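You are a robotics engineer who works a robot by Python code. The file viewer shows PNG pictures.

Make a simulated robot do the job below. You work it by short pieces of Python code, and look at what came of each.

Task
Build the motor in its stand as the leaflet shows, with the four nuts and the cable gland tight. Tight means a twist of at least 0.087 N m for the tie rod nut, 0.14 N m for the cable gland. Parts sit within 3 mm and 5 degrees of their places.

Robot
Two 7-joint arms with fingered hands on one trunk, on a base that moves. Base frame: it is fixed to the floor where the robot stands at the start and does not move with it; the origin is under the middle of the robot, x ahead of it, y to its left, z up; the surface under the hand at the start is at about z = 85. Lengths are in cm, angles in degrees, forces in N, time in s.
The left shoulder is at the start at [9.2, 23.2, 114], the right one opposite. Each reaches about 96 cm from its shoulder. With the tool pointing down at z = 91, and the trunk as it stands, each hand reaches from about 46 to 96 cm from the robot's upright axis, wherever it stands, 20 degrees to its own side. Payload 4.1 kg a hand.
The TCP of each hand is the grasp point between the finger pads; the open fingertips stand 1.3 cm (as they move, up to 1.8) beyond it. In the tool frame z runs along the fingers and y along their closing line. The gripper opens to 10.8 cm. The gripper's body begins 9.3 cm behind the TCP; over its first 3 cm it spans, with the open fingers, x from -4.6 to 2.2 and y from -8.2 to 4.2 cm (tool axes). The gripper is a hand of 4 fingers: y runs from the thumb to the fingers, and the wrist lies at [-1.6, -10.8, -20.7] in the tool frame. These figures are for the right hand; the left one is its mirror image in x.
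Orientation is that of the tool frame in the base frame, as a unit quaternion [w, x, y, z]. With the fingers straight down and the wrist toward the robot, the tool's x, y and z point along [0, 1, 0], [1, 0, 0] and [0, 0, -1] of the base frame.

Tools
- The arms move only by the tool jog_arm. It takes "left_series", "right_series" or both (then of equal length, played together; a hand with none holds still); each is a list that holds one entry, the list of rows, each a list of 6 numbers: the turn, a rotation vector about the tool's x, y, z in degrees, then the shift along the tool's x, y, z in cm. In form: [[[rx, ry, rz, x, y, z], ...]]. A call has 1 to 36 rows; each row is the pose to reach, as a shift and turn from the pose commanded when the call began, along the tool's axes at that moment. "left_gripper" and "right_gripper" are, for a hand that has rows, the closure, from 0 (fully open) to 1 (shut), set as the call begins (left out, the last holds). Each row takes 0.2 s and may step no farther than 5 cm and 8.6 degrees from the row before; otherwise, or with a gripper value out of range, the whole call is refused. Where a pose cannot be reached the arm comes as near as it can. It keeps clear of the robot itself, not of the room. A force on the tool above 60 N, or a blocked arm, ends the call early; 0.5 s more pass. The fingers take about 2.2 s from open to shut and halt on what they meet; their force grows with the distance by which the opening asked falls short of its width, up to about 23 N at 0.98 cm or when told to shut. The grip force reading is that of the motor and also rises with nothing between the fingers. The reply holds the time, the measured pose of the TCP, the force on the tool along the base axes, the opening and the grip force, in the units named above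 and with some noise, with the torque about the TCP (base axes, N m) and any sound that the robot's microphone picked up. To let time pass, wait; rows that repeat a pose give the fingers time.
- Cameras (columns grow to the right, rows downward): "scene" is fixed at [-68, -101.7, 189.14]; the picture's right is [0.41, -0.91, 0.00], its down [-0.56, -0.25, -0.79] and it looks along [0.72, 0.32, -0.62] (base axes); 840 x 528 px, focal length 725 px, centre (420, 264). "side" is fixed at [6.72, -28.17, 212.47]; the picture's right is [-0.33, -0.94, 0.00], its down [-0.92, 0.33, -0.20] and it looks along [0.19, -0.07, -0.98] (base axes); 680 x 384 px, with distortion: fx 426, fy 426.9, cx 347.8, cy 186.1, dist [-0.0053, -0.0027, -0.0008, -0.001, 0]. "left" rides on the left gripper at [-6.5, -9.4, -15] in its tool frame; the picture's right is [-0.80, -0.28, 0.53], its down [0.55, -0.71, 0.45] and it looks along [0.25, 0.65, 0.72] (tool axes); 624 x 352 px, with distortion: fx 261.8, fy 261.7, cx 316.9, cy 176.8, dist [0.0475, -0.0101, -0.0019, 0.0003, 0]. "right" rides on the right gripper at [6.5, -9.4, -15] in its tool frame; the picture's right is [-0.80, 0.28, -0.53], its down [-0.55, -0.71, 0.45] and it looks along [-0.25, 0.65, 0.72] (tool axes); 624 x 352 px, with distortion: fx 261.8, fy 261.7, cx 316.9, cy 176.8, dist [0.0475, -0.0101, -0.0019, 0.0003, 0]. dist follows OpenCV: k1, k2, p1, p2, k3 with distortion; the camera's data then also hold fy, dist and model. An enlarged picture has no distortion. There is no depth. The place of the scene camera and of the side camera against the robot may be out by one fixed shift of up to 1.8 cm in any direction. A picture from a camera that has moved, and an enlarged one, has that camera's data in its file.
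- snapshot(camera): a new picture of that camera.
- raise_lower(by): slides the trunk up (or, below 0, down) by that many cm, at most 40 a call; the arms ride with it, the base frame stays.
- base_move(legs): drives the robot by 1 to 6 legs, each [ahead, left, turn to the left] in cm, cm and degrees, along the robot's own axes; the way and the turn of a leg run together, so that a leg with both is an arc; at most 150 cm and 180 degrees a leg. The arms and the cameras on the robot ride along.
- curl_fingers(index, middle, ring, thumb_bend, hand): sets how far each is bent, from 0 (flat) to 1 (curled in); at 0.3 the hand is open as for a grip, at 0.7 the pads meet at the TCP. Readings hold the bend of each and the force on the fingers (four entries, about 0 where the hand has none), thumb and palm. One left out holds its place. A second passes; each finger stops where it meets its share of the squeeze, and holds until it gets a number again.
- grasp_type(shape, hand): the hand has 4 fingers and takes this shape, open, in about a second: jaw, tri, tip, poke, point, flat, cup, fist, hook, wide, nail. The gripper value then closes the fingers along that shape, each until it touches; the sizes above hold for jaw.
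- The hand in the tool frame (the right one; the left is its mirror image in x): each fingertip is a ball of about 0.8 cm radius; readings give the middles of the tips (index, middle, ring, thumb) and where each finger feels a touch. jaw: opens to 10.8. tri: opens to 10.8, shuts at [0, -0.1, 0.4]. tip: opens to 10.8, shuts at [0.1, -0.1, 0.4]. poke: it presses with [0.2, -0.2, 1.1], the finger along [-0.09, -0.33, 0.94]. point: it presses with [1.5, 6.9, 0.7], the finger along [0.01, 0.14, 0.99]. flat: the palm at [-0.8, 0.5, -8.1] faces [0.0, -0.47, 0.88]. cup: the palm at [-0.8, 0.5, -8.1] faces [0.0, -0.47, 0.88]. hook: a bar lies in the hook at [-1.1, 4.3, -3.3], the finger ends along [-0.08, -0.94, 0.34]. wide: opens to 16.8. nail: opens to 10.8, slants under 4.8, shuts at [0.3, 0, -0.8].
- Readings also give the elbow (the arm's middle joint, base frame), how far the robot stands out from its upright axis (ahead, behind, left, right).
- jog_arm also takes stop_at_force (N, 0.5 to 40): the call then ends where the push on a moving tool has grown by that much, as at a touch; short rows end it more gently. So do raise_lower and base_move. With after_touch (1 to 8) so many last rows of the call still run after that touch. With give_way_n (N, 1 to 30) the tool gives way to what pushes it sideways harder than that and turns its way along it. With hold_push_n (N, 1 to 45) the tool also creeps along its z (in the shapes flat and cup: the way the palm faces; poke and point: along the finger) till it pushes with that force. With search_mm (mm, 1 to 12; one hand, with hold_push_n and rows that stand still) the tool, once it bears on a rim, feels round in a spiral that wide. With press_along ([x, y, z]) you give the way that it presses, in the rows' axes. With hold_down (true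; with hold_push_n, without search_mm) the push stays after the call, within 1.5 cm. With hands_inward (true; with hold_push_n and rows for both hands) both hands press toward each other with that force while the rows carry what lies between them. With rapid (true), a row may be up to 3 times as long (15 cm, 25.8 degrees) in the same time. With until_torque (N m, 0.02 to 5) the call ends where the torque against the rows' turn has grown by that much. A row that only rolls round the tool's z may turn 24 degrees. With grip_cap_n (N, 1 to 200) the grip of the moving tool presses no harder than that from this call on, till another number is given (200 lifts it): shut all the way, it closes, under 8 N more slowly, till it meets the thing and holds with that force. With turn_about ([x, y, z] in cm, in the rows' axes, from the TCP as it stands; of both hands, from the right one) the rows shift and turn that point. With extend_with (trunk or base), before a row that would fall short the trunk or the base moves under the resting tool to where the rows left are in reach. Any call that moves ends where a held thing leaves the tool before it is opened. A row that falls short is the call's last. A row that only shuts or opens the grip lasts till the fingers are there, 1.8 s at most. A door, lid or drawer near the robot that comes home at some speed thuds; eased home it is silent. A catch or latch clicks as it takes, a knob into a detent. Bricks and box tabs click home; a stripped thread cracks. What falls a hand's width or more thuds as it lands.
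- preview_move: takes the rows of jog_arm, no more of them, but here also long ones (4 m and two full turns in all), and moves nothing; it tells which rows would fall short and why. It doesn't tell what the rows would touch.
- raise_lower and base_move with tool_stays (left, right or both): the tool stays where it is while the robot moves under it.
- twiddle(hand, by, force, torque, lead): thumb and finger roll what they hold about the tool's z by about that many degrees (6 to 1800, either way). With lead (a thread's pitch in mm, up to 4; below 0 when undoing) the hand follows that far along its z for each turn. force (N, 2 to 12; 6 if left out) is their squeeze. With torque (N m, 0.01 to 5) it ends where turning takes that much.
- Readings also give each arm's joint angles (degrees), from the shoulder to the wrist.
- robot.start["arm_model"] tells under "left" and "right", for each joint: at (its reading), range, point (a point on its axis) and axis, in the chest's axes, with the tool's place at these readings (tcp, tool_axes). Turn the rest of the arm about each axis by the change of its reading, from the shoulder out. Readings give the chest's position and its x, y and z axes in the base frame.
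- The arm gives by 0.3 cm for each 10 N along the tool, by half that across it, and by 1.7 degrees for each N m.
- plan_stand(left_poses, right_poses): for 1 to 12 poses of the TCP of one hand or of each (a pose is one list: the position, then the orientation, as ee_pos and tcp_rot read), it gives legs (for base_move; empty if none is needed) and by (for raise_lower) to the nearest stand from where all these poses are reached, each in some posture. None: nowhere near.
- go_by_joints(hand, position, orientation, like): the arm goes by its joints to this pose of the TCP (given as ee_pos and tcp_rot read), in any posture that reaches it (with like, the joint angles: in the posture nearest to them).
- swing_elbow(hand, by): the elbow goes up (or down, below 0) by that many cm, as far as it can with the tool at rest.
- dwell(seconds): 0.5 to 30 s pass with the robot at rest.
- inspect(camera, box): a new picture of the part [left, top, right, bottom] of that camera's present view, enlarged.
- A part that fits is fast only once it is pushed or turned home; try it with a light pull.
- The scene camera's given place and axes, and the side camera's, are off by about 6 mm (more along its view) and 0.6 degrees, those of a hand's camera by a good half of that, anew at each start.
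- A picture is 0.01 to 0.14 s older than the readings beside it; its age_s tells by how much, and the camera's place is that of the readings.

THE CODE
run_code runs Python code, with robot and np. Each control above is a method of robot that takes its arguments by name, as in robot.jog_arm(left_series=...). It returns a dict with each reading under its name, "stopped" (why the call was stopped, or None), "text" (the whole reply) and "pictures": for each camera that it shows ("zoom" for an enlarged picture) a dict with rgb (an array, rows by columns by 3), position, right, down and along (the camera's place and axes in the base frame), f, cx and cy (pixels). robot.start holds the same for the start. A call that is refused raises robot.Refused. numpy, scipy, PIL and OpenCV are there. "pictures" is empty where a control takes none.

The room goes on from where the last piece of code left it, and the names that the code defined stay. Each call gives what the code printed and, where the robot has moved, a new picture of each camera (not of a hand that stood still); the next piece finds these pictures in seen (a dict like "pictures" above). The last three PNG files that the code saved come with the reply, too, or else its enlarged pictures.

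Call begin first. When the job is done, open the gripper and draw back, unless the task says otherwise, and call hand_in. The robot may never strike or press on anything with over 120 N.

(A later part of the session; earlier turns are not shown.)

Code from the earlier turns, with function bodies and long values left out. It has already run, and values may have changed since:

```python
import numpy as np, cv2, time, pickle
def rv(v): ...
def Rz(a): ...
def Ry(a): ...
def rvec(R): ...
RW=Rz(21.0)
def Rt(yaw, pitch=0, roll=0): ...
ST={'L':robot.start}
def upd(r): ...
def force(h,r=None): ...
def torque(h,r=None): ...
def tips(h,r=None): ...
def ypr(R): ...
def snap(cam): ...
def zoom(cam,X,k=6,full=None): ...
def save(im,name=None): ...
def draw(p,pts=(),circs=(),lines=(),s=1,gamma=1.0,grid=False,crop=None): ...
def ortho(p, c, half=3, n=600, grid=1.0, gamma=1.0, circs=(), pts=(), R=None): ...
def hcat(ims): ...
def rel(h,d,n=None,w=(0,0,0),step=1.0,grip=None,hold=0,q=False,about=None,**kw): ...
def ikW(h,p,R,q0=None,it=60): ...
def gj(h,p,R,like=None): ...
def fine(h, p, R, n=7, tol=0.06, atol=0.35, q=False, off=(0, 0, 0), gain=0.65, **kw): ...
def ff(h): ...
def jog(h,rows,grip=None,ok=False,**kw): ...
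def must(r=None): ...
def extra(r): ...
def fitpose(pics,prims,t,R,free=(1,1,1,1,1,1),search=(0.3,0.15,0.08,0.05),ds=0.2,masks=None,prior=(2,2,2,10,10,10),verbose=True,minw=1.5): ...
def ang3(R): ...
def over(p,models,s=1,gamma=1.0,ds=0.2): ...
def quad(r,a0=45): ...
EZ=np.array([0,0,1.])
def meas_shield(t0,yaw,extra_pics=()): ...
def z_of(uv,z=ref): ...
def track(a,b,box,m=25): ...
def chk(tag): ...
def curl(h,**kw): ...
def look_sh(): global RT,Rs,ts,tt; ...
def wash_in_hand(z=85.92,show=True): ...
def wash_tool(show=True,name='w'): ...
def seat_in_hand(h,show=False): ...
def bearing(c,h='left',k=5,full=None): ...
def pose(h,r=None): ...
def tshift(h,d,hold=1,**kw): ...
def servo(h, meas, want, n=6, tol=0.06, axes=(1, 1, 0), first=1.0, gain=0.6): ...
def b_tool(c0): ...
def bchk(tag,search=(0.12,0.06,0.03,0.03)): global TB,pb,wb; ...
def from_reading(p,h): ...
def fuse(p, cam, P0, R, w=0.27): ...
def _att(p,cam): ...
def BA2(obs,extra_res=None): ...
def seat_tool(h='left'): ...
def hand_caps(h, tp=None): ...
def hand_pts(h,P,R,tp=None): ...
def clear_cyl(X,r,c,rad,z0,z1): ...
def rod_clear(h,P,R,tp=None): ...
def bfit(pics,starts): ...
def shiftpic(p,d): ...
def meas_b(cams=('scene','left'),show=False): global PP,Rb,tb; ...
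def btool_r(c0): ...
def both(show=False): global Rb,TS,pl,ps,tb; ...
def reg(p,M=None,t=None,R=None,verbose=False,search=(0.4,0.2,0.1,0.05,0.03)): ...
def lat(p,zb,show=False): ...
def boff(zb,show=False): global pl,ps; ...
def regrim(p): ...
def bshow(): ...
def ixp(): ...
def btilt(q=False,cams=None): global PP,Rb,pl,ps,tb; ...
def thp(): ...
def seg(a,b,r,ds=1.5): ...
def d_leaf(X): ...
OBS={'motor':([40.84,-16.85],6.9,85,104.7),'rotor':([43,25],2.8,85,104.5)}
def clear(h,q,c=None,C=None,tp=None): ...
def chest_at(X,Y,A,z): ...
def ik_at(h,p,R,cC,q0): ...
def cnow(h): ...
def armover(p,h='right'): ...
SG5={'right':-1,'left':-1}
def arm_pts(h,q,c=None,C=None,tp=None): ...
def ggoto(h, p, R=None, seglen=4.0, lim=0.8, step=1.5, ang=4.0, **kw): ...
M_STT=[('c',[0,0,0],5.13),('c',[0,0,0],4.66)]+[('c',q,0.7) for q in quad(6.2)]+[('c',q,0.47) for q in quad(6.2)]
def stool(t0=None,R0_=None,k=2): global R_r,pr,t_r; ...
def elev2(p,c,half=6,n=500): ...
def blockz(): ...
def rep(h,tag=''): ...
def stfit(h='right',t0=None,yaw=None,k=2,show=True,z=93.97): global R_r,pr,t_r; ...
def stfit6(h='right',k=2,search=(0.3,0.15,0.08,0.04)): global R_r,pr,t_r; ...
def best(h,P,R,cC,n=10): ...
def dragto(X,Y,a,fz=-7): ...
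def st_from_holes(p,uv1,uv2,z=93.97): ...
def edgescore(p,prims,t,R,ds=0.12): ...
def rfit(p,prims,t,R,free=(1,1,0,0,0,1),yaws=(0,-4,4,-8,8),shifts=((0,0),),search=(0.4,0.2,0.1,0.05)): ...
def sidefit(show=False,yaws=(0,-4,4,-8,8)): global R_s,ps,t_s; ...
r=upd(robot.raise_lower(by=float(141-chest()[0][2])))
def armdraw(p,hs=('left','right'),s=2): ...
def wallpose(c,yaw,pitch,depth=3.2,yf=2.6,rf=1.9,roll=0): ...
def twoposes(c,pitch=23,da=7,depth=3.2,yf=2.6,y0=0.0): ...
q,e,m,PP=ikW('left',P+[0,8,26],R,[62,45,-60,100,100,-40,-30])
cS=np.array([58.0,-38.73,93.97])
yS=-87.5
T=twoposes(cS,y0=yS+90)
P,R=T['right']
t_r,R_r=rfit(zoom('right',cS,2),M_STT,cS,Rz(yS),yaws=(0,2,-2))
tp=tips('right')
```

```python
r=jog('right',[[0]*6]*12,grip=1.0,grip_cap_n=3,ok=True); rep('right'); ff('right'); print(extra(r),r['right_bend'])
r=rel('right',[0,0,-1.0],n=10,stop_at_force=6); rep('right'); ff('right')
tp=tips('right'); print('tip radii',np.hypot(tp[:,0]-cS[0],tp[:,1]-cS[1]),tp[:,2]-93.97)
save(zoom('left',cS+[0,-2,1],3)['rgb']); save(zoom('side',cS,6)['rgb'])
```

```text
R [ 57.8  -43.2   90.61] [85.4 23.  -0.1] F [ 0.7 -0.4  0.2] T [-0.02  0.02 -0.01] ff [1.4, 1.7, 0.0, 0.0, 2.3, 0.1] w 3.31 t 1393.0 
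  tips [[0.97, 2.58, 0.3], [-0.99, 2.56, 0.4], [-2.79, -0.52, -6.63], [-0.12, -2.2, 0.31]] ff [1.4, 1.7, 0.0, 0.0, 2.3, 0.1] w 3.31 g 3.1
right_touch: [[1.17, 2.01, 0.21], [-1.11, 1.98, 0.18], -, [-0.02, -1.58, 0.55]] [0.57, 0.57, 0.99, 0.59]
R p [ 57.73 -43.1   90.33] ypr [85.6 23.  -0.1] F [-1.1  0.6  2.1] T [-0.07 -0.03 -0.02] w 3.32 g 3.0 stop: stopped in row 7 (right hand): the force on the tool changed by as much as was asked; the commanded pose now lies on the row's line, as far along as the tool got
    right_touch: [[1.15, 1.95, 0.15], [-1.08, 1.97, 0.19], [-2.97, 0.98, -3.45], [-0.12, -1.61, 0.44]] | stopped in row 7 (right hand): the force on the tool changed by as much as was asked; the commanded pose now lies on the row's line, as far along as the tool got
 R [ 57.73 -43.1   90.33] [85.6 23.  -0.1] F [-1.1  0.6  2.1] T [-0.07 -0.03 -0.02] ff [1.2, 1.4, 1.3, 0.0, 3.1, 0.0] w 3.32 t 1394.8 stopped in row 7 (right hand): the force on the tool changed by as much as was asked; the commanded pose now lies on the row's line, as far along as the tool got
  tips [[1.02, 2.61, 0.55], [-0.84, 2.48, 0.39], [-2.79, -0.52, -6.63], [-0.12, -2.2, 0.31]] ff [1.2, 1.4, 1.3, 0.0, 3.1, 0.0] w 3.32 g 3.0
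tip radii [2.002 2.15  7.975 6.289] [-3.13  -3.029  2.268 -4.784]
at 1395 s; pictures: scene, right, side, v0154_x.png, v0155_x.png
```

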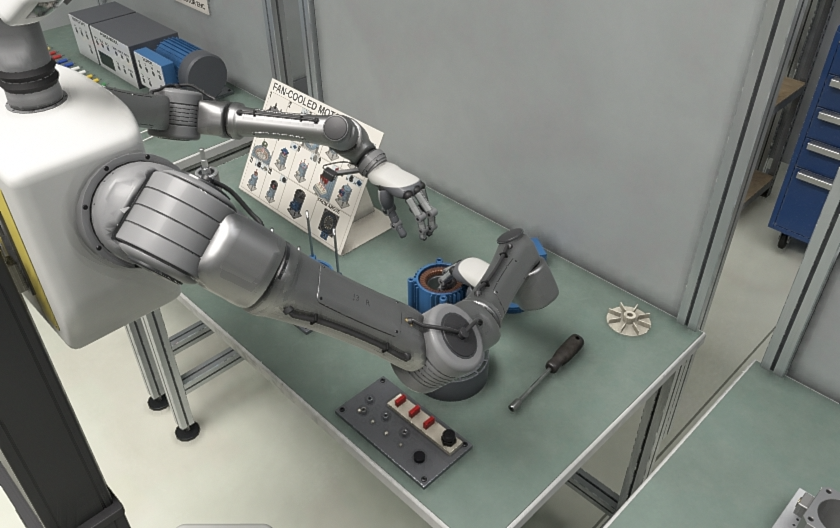

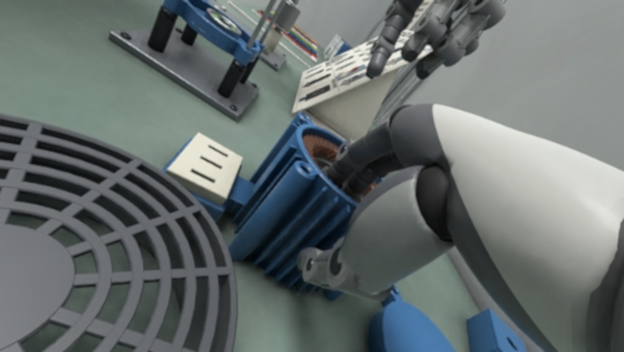

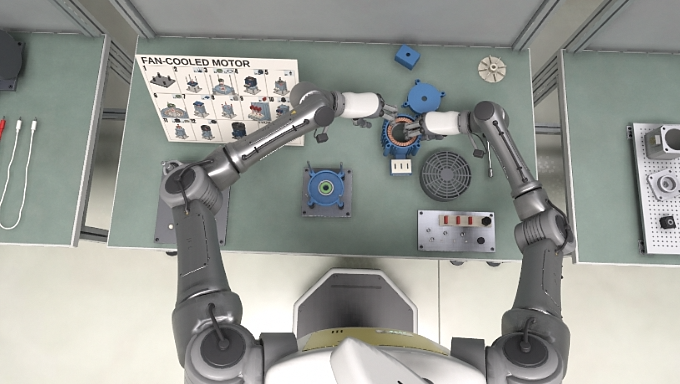

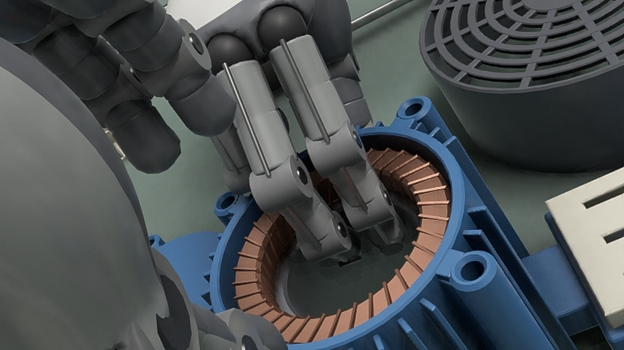

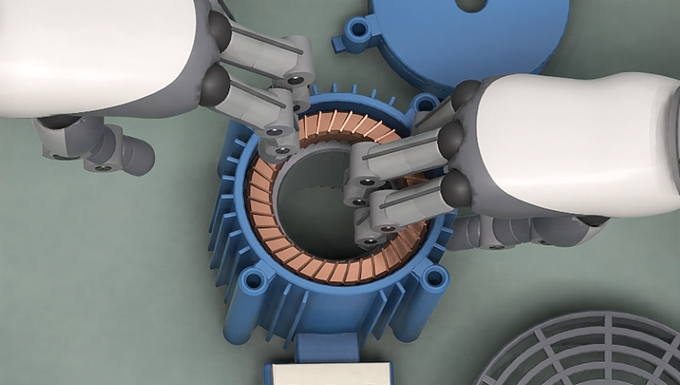

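```python
rel('right',[0,-0.08,0.15],n=1,hold=1,ok=True,q=True); rep('right')
Pl,Rl=wallpose(cS+[0.03,0,0],yS+90-83,23,2.9,3.2,rf=1.6,roll=-3)
ggoto('left',Pl+[0,0.5,7],Rl,seglen=4,step=2); fine('left',Pl+[0,0,5.5],Rl,n=4,tol=0.08)
pl=zoom('left',cS,2); t_l,R_l=rfit(pl,M_STT,cS,Rz(yS),yaws=(0,2,-2)); print(t_l,ang3(R_l))
tp=tips('left'); print('tips rel',tp-t_l)
print(rod_clear('left',*pose('left')),cnow('left'))
save(over(pl,[(M_STT,t_l,R_l)],s=1.5)); save(zoom('side',cS,6)['rgb'])
```

```text
R [ 57.68 -43.26  90.55] [85.5 22.9 -0. ] F [-1.6  1.6 -1. ] T [-0.05 -0.01  0.05] ff [1.5, 2.2, 0.0, 0.0, 2.0, 0.1] w 3.3 t 1395.4 
L p [ 57.17 -33.54  97.11] ypr [-80.5  23.3  -2.9] F [0.1 0.  0.1] T [0. 0. 0.] w 4.87 g 0.0 stop: None
left {'leafA': 7.1, 'leafH': 8.1, 'wall': 28.9, 'table': 15.8, 'motor': 6.6, 'rotor': 17.9} elb [ 31.4   6.8 120.4]
fine 4 err [ 0.07 -0.09  0.03] L p [ 57.35 -34.18  95.72] ypr [-80.4  23.4  -3.3] F [ 0.5 -0.1 -0.3] T [-0.01 -0.01 -0.01] w 4.87 g 0.1 stop: None
[ 58.03 -38.76  93.97] [-87.734   0.      0.   ]
tips rel [[-1.102  1.347  2.702]
 [ 0.782  1.657  2.63 ]
 [ 1.793  8.071  6.679]
 [-0.907  7.535  0.106]]
left {'leafA': 6.7, 'leafH': 7.7, 'wall': 28.9, 'table': 14.3, 'motor': 6.1, 'rotor': 18.4} elb [ 31.3   5.4 119.7]
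[ 7.078 13.316 11.277  2.827] {'leafA': 6.7, 'leafH': 7.7, 'wall': 28.9, 'table': 14.3, 'motor': 6.1, 'rotor': 18.4}
at 1400 s; pictures: scene, left, side, v0156_x.png, v0157_x.png
```

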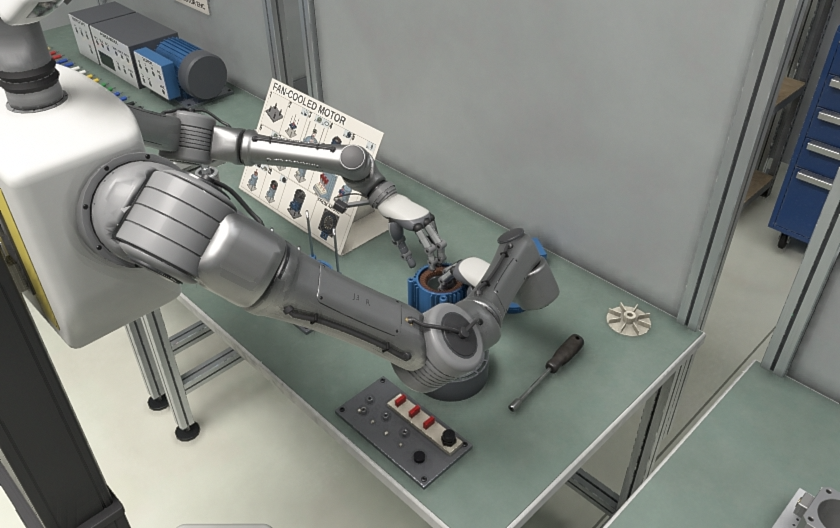

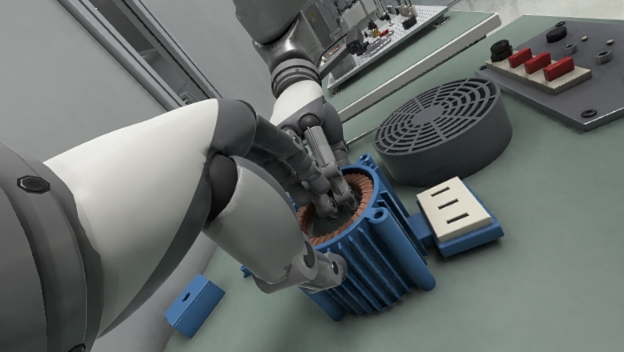

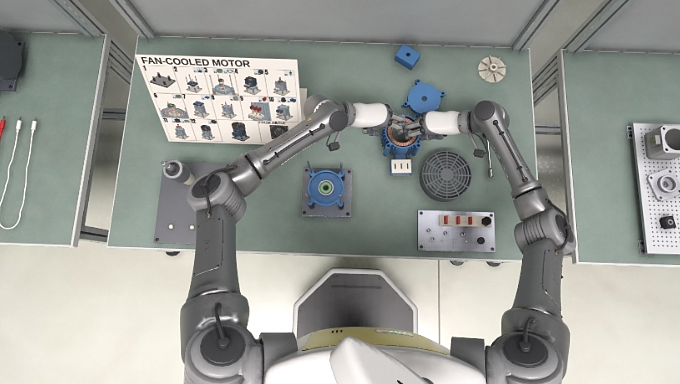

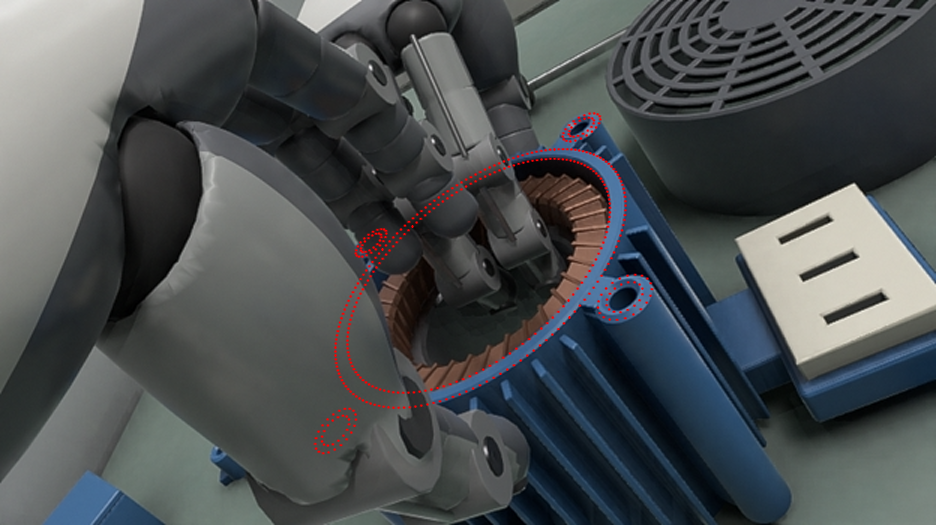

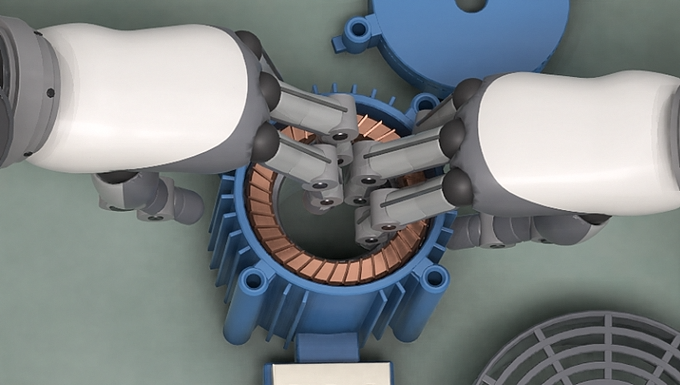

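```python
r=rel('left',[0,0.05,-5.2],n=13,stop_at_force=3); rep('left'); rep('right'); ff('left'); cnow('left')
tp=tips('left'); print('tips rel',tp-t_l)
save(zoom('side',cS,6)['rgb']); save(zoom('left',cS,3)['rgb'])
```

```text
L p [ 57.32 -33.91  90.75] ypr [-80.4  23.2  -3.2] F [-0.   0.4  1.8] T [0.   0.   0.01] w 4.87 g 0.1 stop: stopped in row 13 (left hand): the force on the tool changed by as much as was asked; the commanded pose now lies on the row's line, as far along as the tool got
    left_touch: [-, -, [3.04, 1.34, -3.05], -] | right_touch: [[1.18, 2.07, 0.16], [-1.06, 1.98, 0.19], -, [-0.07, -1.52, 0.64]] | stopped in row 13 (left hand): the force on the tool changed by as much as was asked; the commanded pose now lies on the row's line, as far along as the tool got
 L [ 57.32 -33.91  90.75] [-80.4  23.2  -3.2] F [-0.   0.4  1.8] T [0.   0.   0.01] ff [0.0, 0.0, 0.9, 0.0, 0.0, 0.0] w 4.87 t 1403.3 stopped in row 13 (left hand): the force on the tool changed by as much as was asked; the commanded pose now lies on the row's line, as far along as the tool got
 R [ 57.7  -43.28  90.58] [85.4 23.  -0.1] F [-0.2  1.9  0.4] T [-0.03 -0.   -0.01] ff [2.5, 2.2, 0.0, 0.0, 1.5, 0.0] w 3.25 t 1403.3 stopped in row 13 (left hand): the force on the tool changed by as much as was asked; the commanded pose now lies on the row's line, as far along as the tool got
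  tips [[-0.93, 3.24, 0.42], [0.98, 3.22, 0.38], [2.69, -0.82, -5.89], [0.29, -3.36, 0.32]] ff [0.0, 0.0, 0.9, 0.0, 0.0, 0.0] w 4.87 g 0.1
left {'leafA': 4.6, 'leafH': 5.5, 'wall': 28.9, 'table': 9.4, 'motor': 3.6, 'rotor': 19.5} elb [ 30.6   2.9 117.8]
tips rel [[-1.129  1.611 -2.284]
 [ 0.755  1.921 -2.352]
 [ 1.76   8.317  1.727]
 [-0.934  7.81  -4.85 ]]
at 1403 s; pictures: scene, left, side, v0158_x.png, v0159_x.png
```

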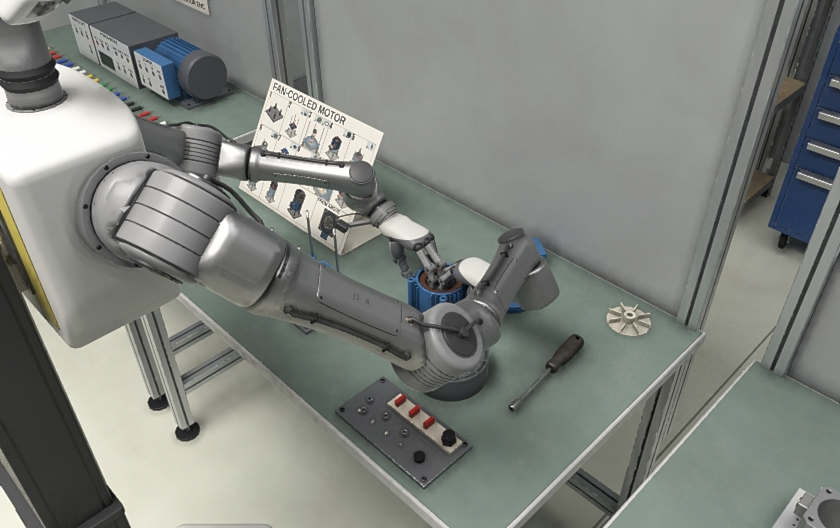

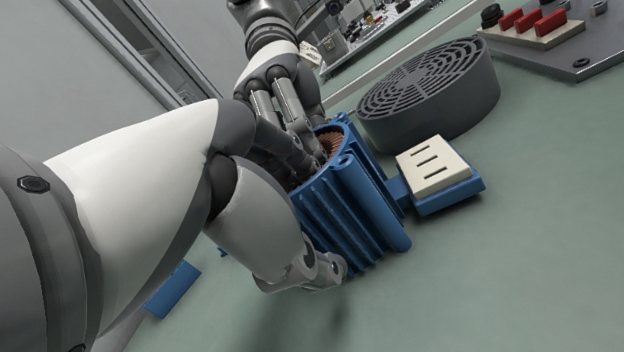

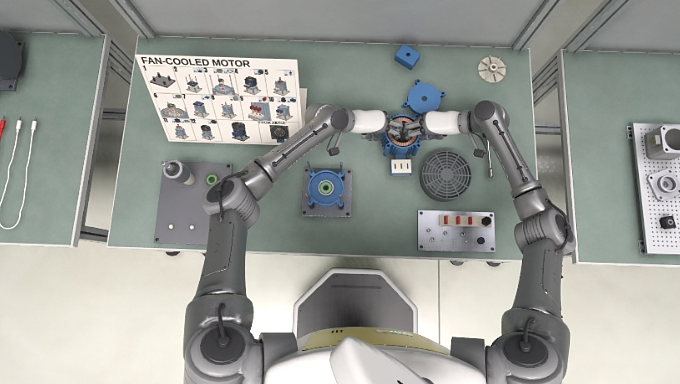

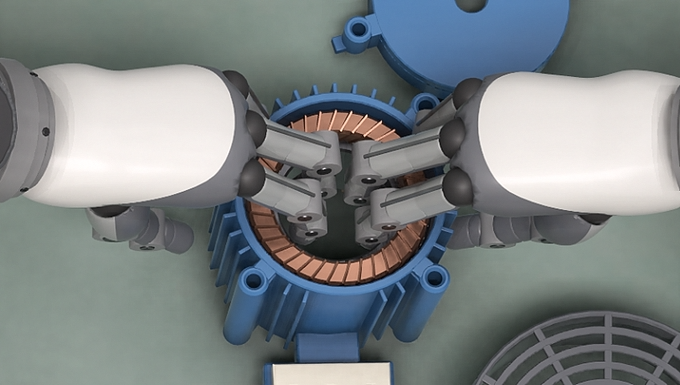

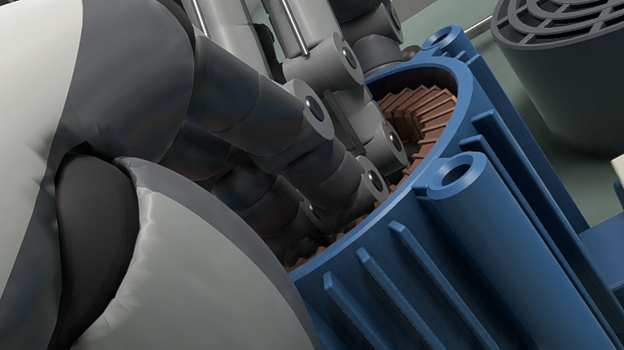

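```python
r=rel('left',[0,-0.2,0.05],n=1,q=True,ok=True)
r=jog('left',[[0]*6]*12,grip=1.0,grip_cap_n=3,ok=True); rep('left'); ff('left'); print(extra(r),r['left_bend'])
r=rel('left',[0,0,-0.9],n=9,stop_at_force=6); rep('left'); ff('left'); rep('right')
for h in('left','right'): print(h,'tips rel',np.round(tips(h)-cS,2).tolist())
save(zoom('side',cS,6)['rgb'])
```

```text
L [ 57.36 -34.13  90.78] [-80.3  23.2  -3.3] F [ 0.5 -0.5  0. ] T [ 0.04 -0.    0.01] ff [2.2, 1.7, 0.0, 0.0, 2.5, 0.0] w 3.24 t 1407.6 
  tips [[-1.02, 2.59, 0.42], [0.9, 2.6, 0.41], [2.67, -0.59, -6.53], [0.13, -2.19, 0.35]] ff [2.2, 1.7, 0.0, 0.0, 2.5, 0.0] w 3.24 g 2.9
left_touch: [[-1.16, 2.09, 0.16], [1.14, 1.9, 0.18], -, [0.12, -1.56, 0.59]] | right_touch: [[1.2, 2.12, 0.23], [-1.05, 2.0, 0.27], -, [-0.09, -1.53, 0.62]] [0.57, 0.57, 0.98, 0.6]
L p [ 57.47 -34.28  90.56] ypr [-80.2  23.2  -3.2] F [0.4 0.4 2.3] T [0.06 0.01 0.03] w 3.22 g 3.2 stop: stopped in row 5 (left hand): the force on the tool changed by as much as was asked; the commanded pose now lies on the row's line, as far along as the tool got
    left_touch: [[-1.36, 2.08, 0.23], [1.07, 1.97, 0.25], [3.11, 1.3, -3.21], [0.09, -1.48, 0.66]] | right_touch: [[1.23, 2.02, 0.21], [-1.13, 2.03, 0.26], -, [-0.03, -1.51, 0.54]] | stopped in row 5 (left hand): the force on the tool changed by as much as was asked; the commanded pose now lies on the row's line, as far along as the tool got
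 L [ 57.47 -34.28  90.56] [-80.2  23.2  -3.2] F [0.4 0.4 2.3] T [0.06 0.01 0.03] ff [1.9, 1.5, 1.4, 0.0, 2.9, 0.0] w 3.22 t 1409.1 stopped in row 5 (left hand): the force on the tool changed by as much as was asked; the commanded pose now lies on the row's line, as far along as the tool got
  tips [[-1.02, 2.59, 0.42], [0.9, 2.6, 0.41], [2.76, -0.61, -6.68], [0.13, -2.19, 0.35]] ff [1.9, 1.5, 1.4, 0.0, 2.9, 0.0] w 3.22 g 3.2
 R [ 57.72 -43.27  90.58] [85.4 23.  -0.1] F [-0.3  0.4  0.7] T [-0.04  0.02  0.  ] ff [1.6, 2.0, 0.1, 0.0, 2.7, 0.0] w 3.09 t 1409.1 stopped in row 5 (left hand): the force on the tool changed by as much as was asked; the commanded pose now lies on the row's line, as far along as the tool got
left tips rel [[-1.12, 1.78, -2.72], [0.77, 2.06, -2.81], [2.03, 8.06, 2.34], [-0.74, 6.31, -4.6]]
right tips rel [[-1.01, -1.95, -2.89], [0.85, -2.12, -2.73], [2.24, -7.82, 2.52], [-0.31, -6.45, -4.53]]
at 1409 s; pictures: scene, left, side, v0160_x.png
```

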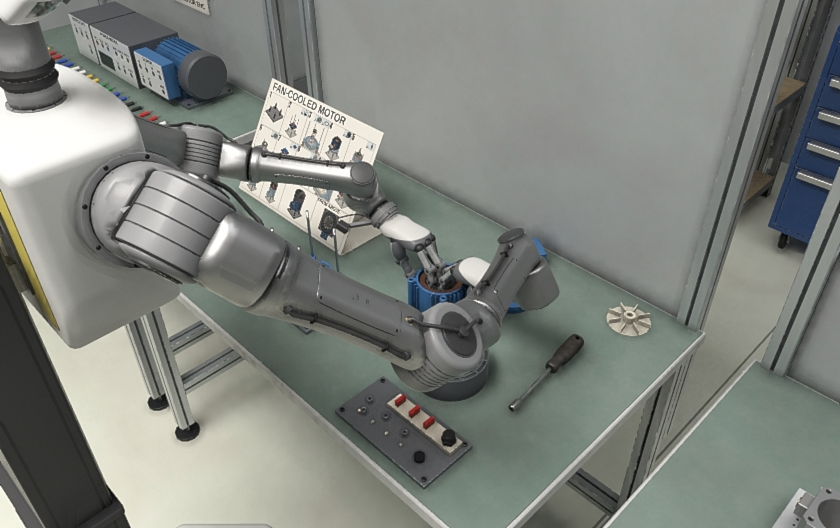

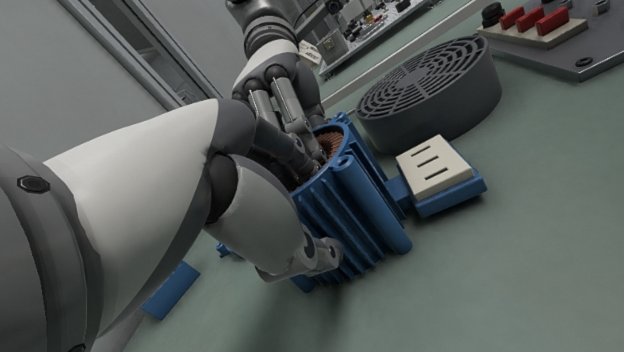

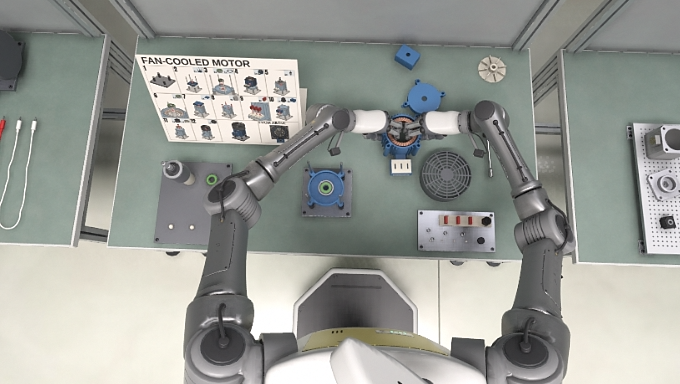

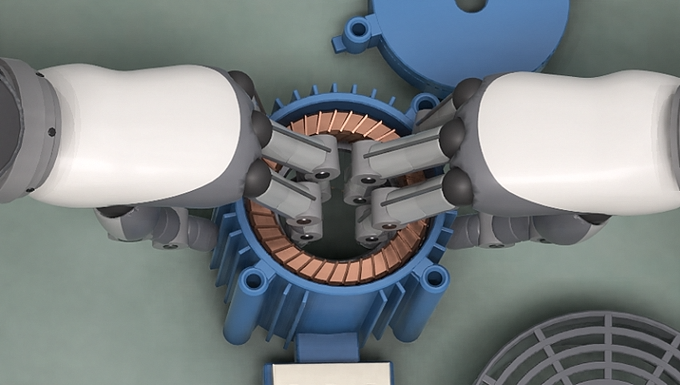

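```python
src='''
HS=('left','right')
def two(d=(0,0,0),w=(0,0,0),about=None,n=None,hold=0,dl=(0,0,0),dr=(0,0,0),grip=None,step=0.8,wl=(0,0,0),wr=(0,0,0),q=False,ease=False,**kw):
    d=np.array(d,float); w=np.array(w,float); PR={h:pose(h) for h in HS}
    about=(PR['left'][0]+PR['right'][0])/2 if about is None else np.array(about,float)
    n=n or max(1,int(np.ceil(max(np.linalg.norm(d)/step,np.linalg.norm(w)/1.5))))
    a={}
    for h,dd,ww in (('left',dl,wl),('right',dr,wr)):
        P,R=PR[h]; rows=[]
        for i in range(1,n+1):
            s=i/n
            if ease: s=0.5-0.5*np.cos(np.pi*s)
            Rw=rv(w*s); Pn=about+d*s+Rw@(P-about)+np.array(dd)*s
            rows.append(list(map(float,np.r_[rvec(R.T@rv(np.array(ww)*s)@Rw@R),R.T@(Pn-P)])))
        a[h+'_series']=[rows+[rows[-1]]*hold]
        if grip is not None: a[h+'_gripper']=float(grip)
    r=upd(robot.jog_arm(**a,**kw))
    if not q or r['stopped']: rep2()
    return r
def fm(h):
    r=ST['L']; return force(h)
def rep2(r=None):
    for h in HS:
        L=ST['L']; p,R=pose(h)
        print(' ',h[0].upper(),np.round(p,2),np.round(ypr(R),1),'F',np.round(force(h),1),'T',np.round(torque(h),2),'ff',L[h+'_finger forces'][:5],'y',[L[h+'_fingertips'][i][1] for i in (0,1,3)],('t %.1f '%L['clock'])+str(L['stopped'] or '') if h=='right' else '')
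def mf2(t=0.6):
    r=upd(robot.dwell(seconds=t)); return [RW@np.array(r[h+'_mean force']) for h in HS]
'''
open('lib16.py','w').write(src); exec(src)
two(n=1,hold=5,dl=(0,0,0.08),grip=1.0,grip_cap_n=200)
two(n=3,hold=2,dl=(0,0.4,0.05),dr=(0,-0.4,0.05))
print(mf2())
for h in HS: upd(robot.curl_fingers(hand=h,thumb_bend=0.8))
rep2()
two(n=1,hold=4,grip=1.0); print(mf2()); print(extra(ST['L']))
for h in HS: print(h,'tips rel',np.round(tips(h)-cS,2).tolist())
```

```text
L [ 57.45 -34.25  90.56] [-80.4  22.7  -3.1] F [1.8 0.1 0.2] T [ 0.21 -0.06 -0.03] ff [10.0, 10.1, 2.2, 0.0, 20.4] y [2.37, 2.42, -1.92] 
  R [ 57.78 -43.29  90.43] [85.7 22.7 -0.1] F [ 0.3  1.1 -0.2] T [-0.17 -0.04  0.08] ff [9.9, 10.7, 0.5, 0.1, 19.6] y [2.36, 2.41, -1.89] t 1410.7 
  L [ 57.43 -34.12  90.71] [-80.5  23.   -3.4] F [ 1.8 -6.6  0.2] T [ 0.18 -0.05 -0.01] ff [11.6, 12.5, 1.8, 0.0, 16.8] y [2.51, 2.56, -1.8] 
  R [ 57.72 -43.36  90.54] [85.7 22.8 -0.1] F [1.9 8.2 0.1] T [-0.21 -0.03  0.01] ff [13.2, 13.5, 0.5, 0.1, 17.2] y [2.46, 2.5, -1.7] t 1412.2 
[array([ 2.254, -7.629, -0.4  ]), array([ 1.801,  8.896, -0.24 ])]
  L [ 57.34 -34.03  90.81] [-80.4  22.5  -3.4] F [ 1.6 -8.2  2.1] T [0.45 0.08 0.06] ff [12.5, 11.7, 0.0, 0.0, 15.6] y [2.51, 2.56, -1.94] 
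  R [ 57.81 -43.2   90.58] [85.3 22.5  0. ] F [ 2.9 11.4  0.8] T [-0.5   0.04 -0.11] ff [15.8, 14.3, 0.0, 0.1, 16.1] y [2.42, 2.48, -2.05] t 1415.0 
  L [ 57.35 -33.68  90.54] [-80.5  22.5  -3.2] F [-0.9 -2.6  1.1] T [ 0.36  0.02 -0.04] ff [14.5, 15.3, 1.0, 0.0, 26.5] y [2.65, 2.85, -1.65] 
  R [ 57.8  -43.57  90.64] [85.3 22.4  0. ] F [2.3 3.3 0. ] T [-0.36 -0.02 -0.04] ff [13.6, 14.0, 0.8, 0.0, 24.7] y [2.56, 2.71, -1.69] t 1416.5 
[array([-0.361, -2.742,  0.41 ]), array([ 3.072,  3.578, -0.17 ])]
left_touch: [[-1.13, 2.3, 0.36], [0.98, 2.31, 0.4], [3.15, 1.62, -3.08], [-0.12, -1.1, 0.66]] | right_touch: [[1.06, 2.26, 0.21], [-0.9, 2.25, 0.35], [-3.06, 1.47, -3.06], [0.01, -1.22, 0.55]]
left tips rel [[-1.11, 2.32, -2.81], [0.75, 2.38, -2.89], [1.94, 8.48, 2.92], [-0.85, 6.38, -4.48]]
right tips rel [[-0.95, -2.22, -2.8], [0.83, -2.23, -2.73], [2.28, -8.12, 2.99], [-0.28, -6.28, -4.26]]
at 1417 s; pictures: scene, right, left, side
```

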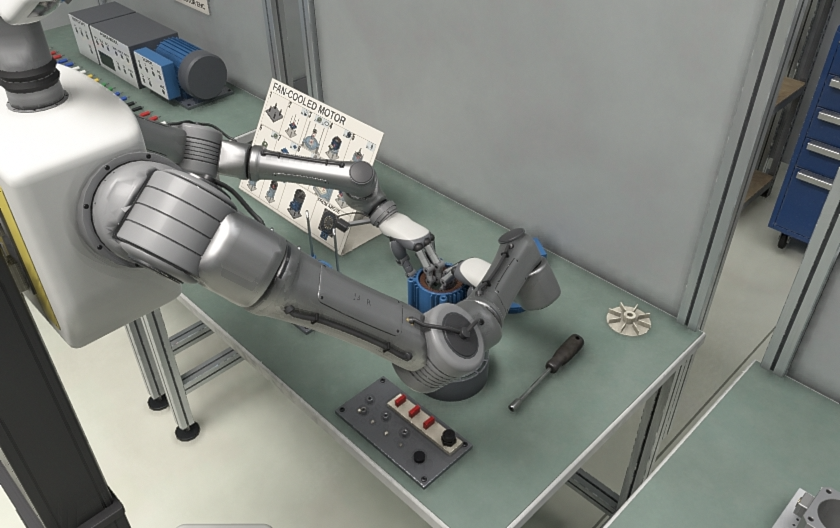

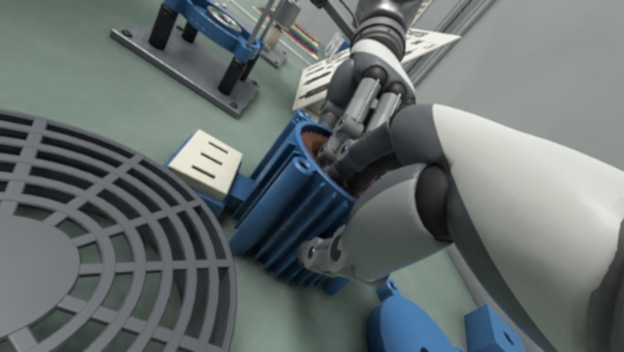

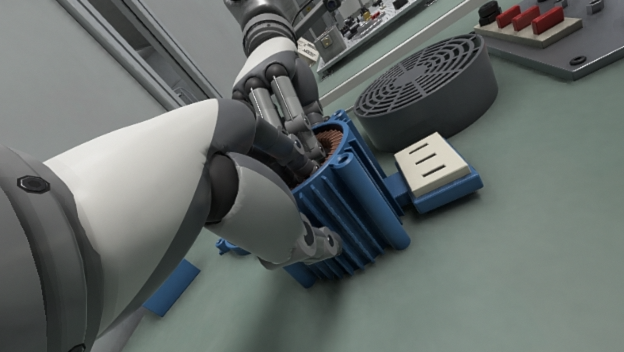

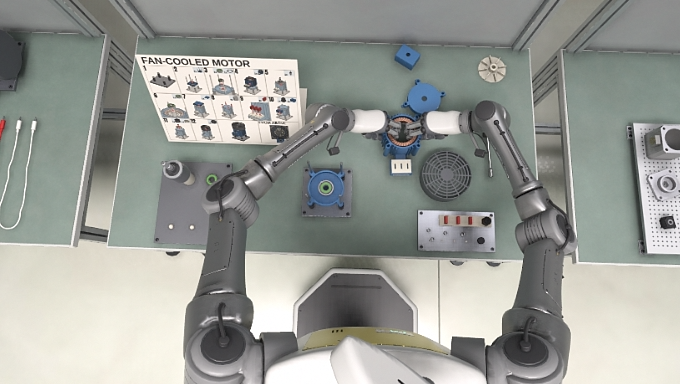

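```python
two(n=2,hold=2,dl=(0,0.3,0.03),dr=(0,-0.3,0.03))
ps=zoom('side',cS+[-5,0,-4],6); pl=zoom('left',cS+[-4.5,2,-5],2.5); pr=zoom('right',cS+[-4.5,-2,-5],2.5)
t_s,R_s=rfit(ps,M_STT,cS,Rz(yS),yaws=(0,)); print(t_s,ang3(R_s))
RS0=Rz(ang3(R_s)[0]+90)
save(hcat([ortho(p,[t_s[0]-8.5,t_s[1],88.04],half=4,n=560,grid=1,R=None) for p in (ps,pl,pr)]))
save(hcat([draw(pl,s=1.5,grid=True),draw(pr,s=1.5,grid=True)]))
```

```text
L [ 57.45 -33.8   90.58] [-80.5  22.6  -3.2] F [ 0.7 -9.3  0.8] T [ 0.33 -0.01  0.04] ff [14.3, 17.0, 1.3, 0.0, 22.8] y [2.65, 2.84, -1.44] 
  R [ 57.81 -43.6   90.64] [85.3 22.5  0. ] F [ 5.1 10.2 -1. ] T [-0.3   0.02 -0.15] ff [17.8, 15.9, 0.7, 0.1, 22.3] y [2.69, 2.71, -1.62] t 1418.4 
[ 57.99  -38.845  93.97 ] [-88.152   0.      0.   ]
at 1418 s; pictures: scene, side, v0161_x.png, v0162_x.png
```

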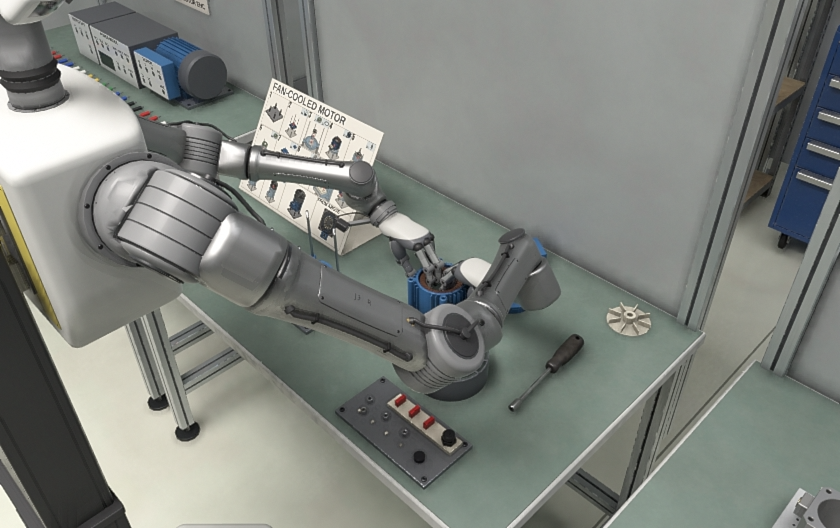

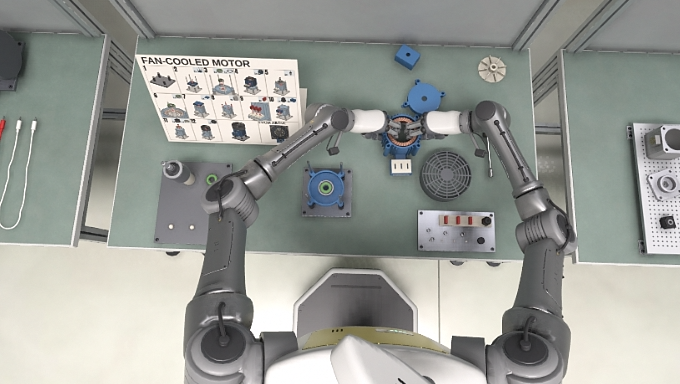

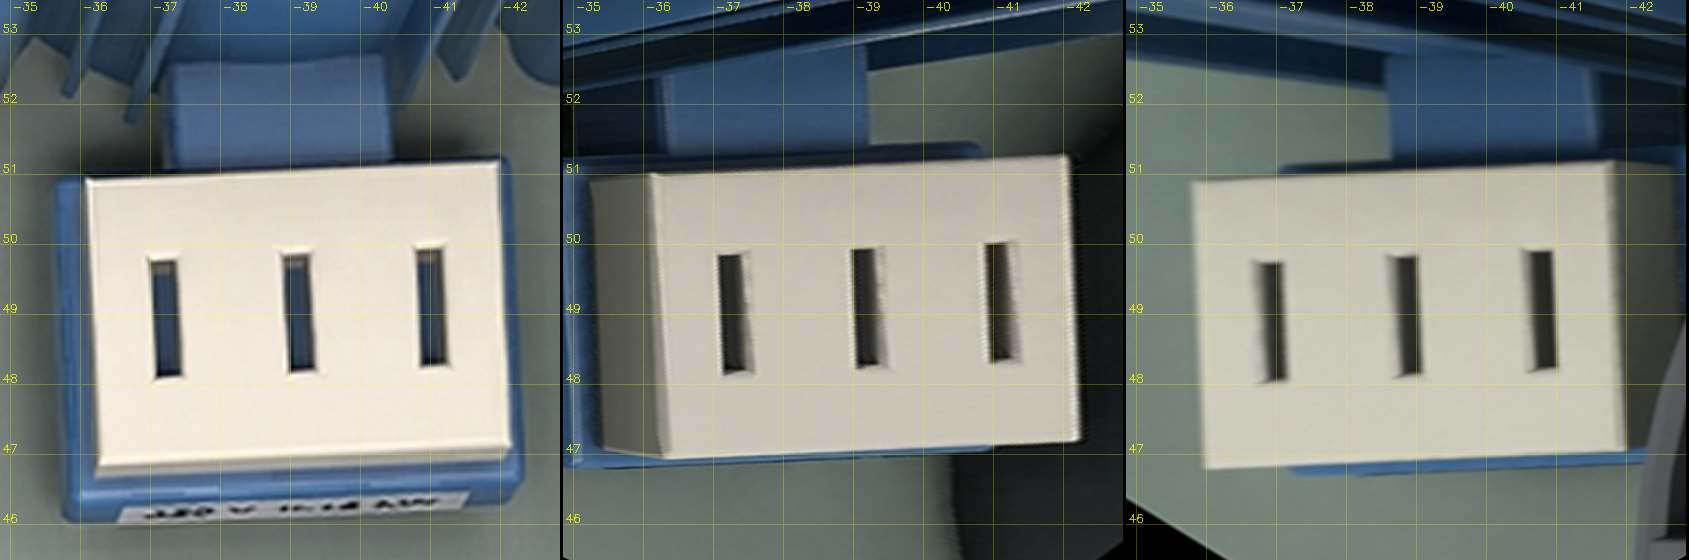

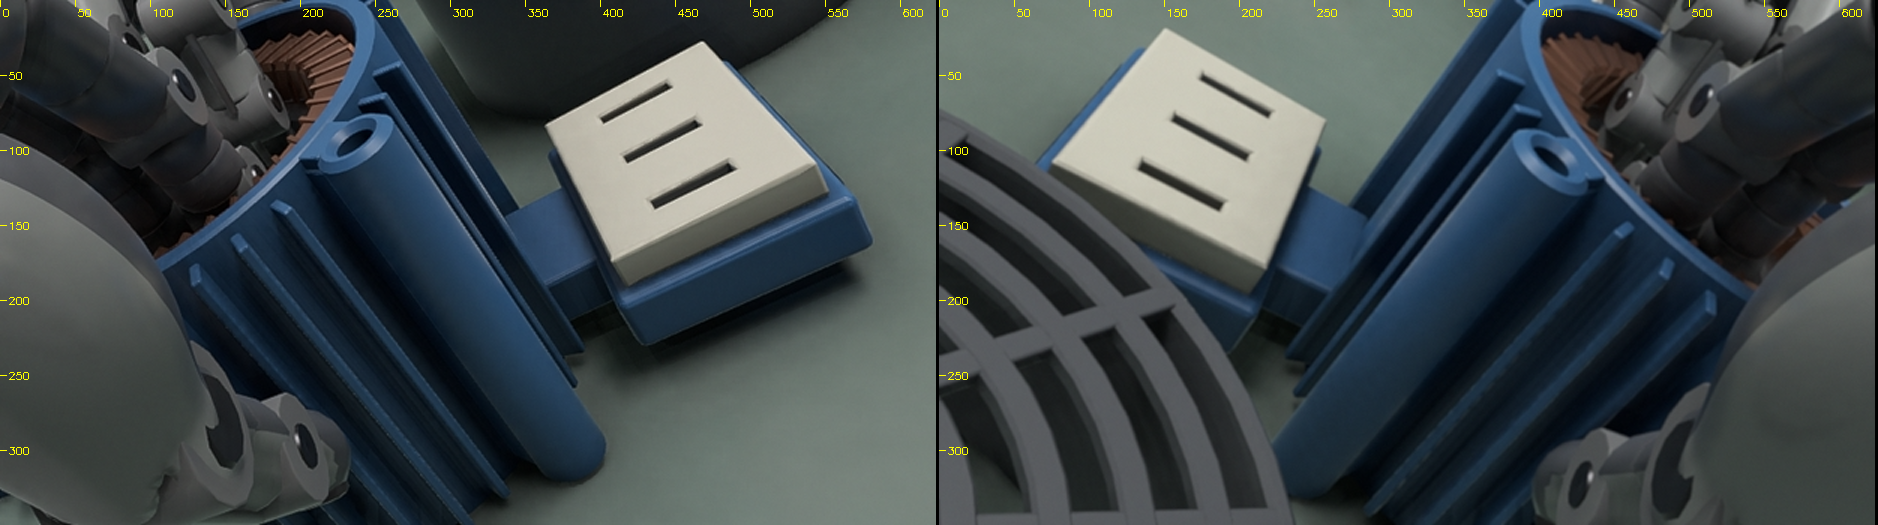

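```python
def rect(x0,x1,y0,y1,z): 
    c=[(x0,y0,z),(x1,y0,z),(x1,y1,z),(x0,y1,z)]; return [('l',c[i],c[(i+1)%4]) for i in range(4)]
ZB=-5.85; HS_=8.82
QT=quad(6.2)   # 0:(+,+) 1:(-,+) 2:(-,-) 3:(+,-)
def tubeprims(q,r=0.71): return [('s',q-0.3*EZ,q-(HS_-0.3)*EZ,r),('c',q,0.66),('c',q,0.49),('c',q-(HS_-0.05)*EZ,r-0.02,'near')]
M_BLK=rect(-11.05,-6.95,-2.95,2.95,ZB)
M_H={'left':M_BLK+tubeprims(QT[1])+[('c',QT[2],0.66),('c',[0,0,0],5.1,'near')],'right':M_BLK+tubeprims(QT[2])+[('c',QT[1],0.66),('c',[0,0,0],5.1,'near')]}
TS={h:(t_s.copy(),RS0.copy()) for h in HS}; REL={}
def hfit(h,k=1.8,show=False,search=(0.3,0.15,0.08,0.04),aim=None):
    if h in REL:
        P,R=pose(h); t0=P+R@REL[h][0]; R0_=R@REL[h][1]
    else: t0,R0_=TS[h]
    p=zoom(h,t0+R0_@np.array([-5,0,-5.0] if aim is None else aim),k); Ph,Rh=p['hand']
    if h in REL: t0=Ph+Rh@REL[h][0]; R0_=Rh@REL[h][1]
    t,R=fitpose([p],M_H[h],t0,R0_,search=search,ds=0.12,verbose=False); REL[h]=(Rh.T@(t-Ph),Rh.T@R); TS[h]=(t,R); PIC[h]=p
    return t,R
PIC={}
for h in HS:
    t,R=hfit(h); print(h,np.round(t,2),np.round(ang3(R),2),np.round(REL[h][0],2))
REL0={h:REL[h] for h in HS}
def slip():
    out=[]
    for h in HS:
        t,R=hfit(h); Rh=PIC[h]['hand'][1]; g=np.array([0,4.3 if h=='left' else -4.3,-3.5])
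        d=Rh@((REL[h][0]+REL[h][1]@g)-(REL0[h][0]+REL0[h][1]@g))
        out.append(f"{h[0]} top {np.round(t,2)} ang {np.round(ang3(R),1)} slip {np.round(d,2)}")
    print('   ',' | '.join(out))
save(hcat([over(PIC[h],[(M_H[h],*TS[h])],s=1.5) for h in HS]))
for i in range(3):
    two((0,0,0.4),n=3,hold=1); slip(); must()
for i in range(3):
    print(np.round(mf2(3),1).tolist()); slip()
rep2()
```

```text
left [ 58.01 -38.65  94.02] [ 2.58 -0.61  0.57] [-0.3   5.81 -1.23]
right [ 57.9  -38.78  94.14] [ 2.35 -0.65 -0.55] [ 0.25  5.75 -1.4 ]
  L [ 57.44 -33.8   90.62] [-80.3  22.5  -3.3] F [  1.7 -10.6  -7.3] T [0.38 0.05 0.06] ff [14.7, 16.3, 0.0, 0.0, 21.2] y [2.65, 2.8, -1.44] 
  R [ 57.78 -43.58  90.67] [85.5 22.3  0.1] F [ 2.9 11.  -5.3] T [-0.45  0.02 -0.03] ff [19.1, 18.3, 0.2, 0.0, 22.1] y [2.65, 2.67, -1.66] t 1419.7 
    l top [ 58.03 -38.59  94.03] ang [ 2.7 -0.6  0.6] slip [ 0.01  0.04 -0.03] | r top [ 57.92 -38.79  94.13] ang [ 2.4 -0.7 -0.7] slip [ 0.03 -0.02 -0.02]
  L [ 57.37 -33.76  90.82] [-80.5  22.2  -3.5] F [  0.1 -10.9 -12.4] T [0.44 0.01 0.  ] ff [15.2, 16.6, 0.1, 0.1, 21.0] y [2.65, 2.88, -1.44] 
  R [ 57.64 -43.67  90.73] [85.6 22.2  0.1] F [ 0.7  9.5 -8.6] T [-0.48 -0.07  0.01] ff [16.2, 15.7, 0.1, 0.0, 21.4] y [2.65, 2.8, -1.48] t 1421.0 
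    l top [ 57.81 -38.58  94.12] ang [ 2.5 -1.8  0.6] slip [-0.01  0.04 -0.09] | r top [ 57.68 -38.81  94.15] ang [ 2.1 -1.9 -0.6] slip [ 0.02  0.03 -0.07]
  L [ 57.34 -33.7   91.21] [-80.4  22.1  -3.4] F [  3.2 -10.1 -13.9] T [ 0.47 -0.02  0.  ] ff [15.9, 16.5, 0.9, 0.1, 21.1] y [2.64, 2.7, -1.64] 
  R [ 57.73 -43.67  91.07] [86.  22.2  0.2] F [ -1.5   9.6 -13.3] T [-0.49 -0.05  0.12] ff [16.1, 17.8, 0.7, 0.0, 22.4] y [2.68, 2.8, -1.48] t 1422.3 
    l top [ 57.68 -38.15  94.59] ang [ 3.2 -3.7 -0.2] slip [-0.08  0.44  0.06] | r top [ 57.57 -38.71  94.54] ang [ 2.4 -4.7  0.5] slip [0.02 0.08 0.09]
[[1.8, -9.5, -14.0], [-1.8, 9.4, -14.1]]
    l top [ 57.56 -38.45  94.5 ] ang [ 2.8 -4.8  0.6] slip [-0.07  0.11 -0.11] | r top [ 57.56 -38.75  94.57] ang [ 2.5 -5.   0.4] slip [-0.01  0.05  0.08]
[[1.1, -9.4, -13.8], [-0.8, 9.7, -13.5]]
    l top [ 57.52 -38.42  94.52] ang [ 3.1 -5.1  0.6] slip [-0.09  0.14 -0.09] | r top [ 57.49 -38.68  94.51] ang [ 2.6 -5.   0.3] slip [-0.05  0.05  0.08]
[[0.6, -9.4, -13.4], [-0.4, 10.1, -13.5]]
    l top [ 57.54 -38.49  94.52] ang [ 3.1 -5.   0.5] slip [-0.08  0.12 -0.11] | r top [ 57.49 -38.67  94.5 ] ang [ 2.7 -5.   0.2] slip [-0.03  0.07  0.05]
  L [ 57.33 -33.78  91.3 ] [-80.5  22.   -3.4] F [  0.9  -9.5 -13.5] T [ 0.46 -0.04  0.  ] ff [15.6, 18.8, 2.9, 0.0, 21.4] y [2.57, 2.71, -1.64] 
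  R [ 57.7  -43.57  90.96] [85.6 22.2  0.3] F [  0.   10.5 -13.6] T [-0.51  0.01  0.04] ff [17.3, 19.1, 0.3, 0.0, 22.0] y [2.65, 2.8, -1.48] t 1431.3
at 1431 s; pictures: scene, right, left, side, v0163_x.png
```

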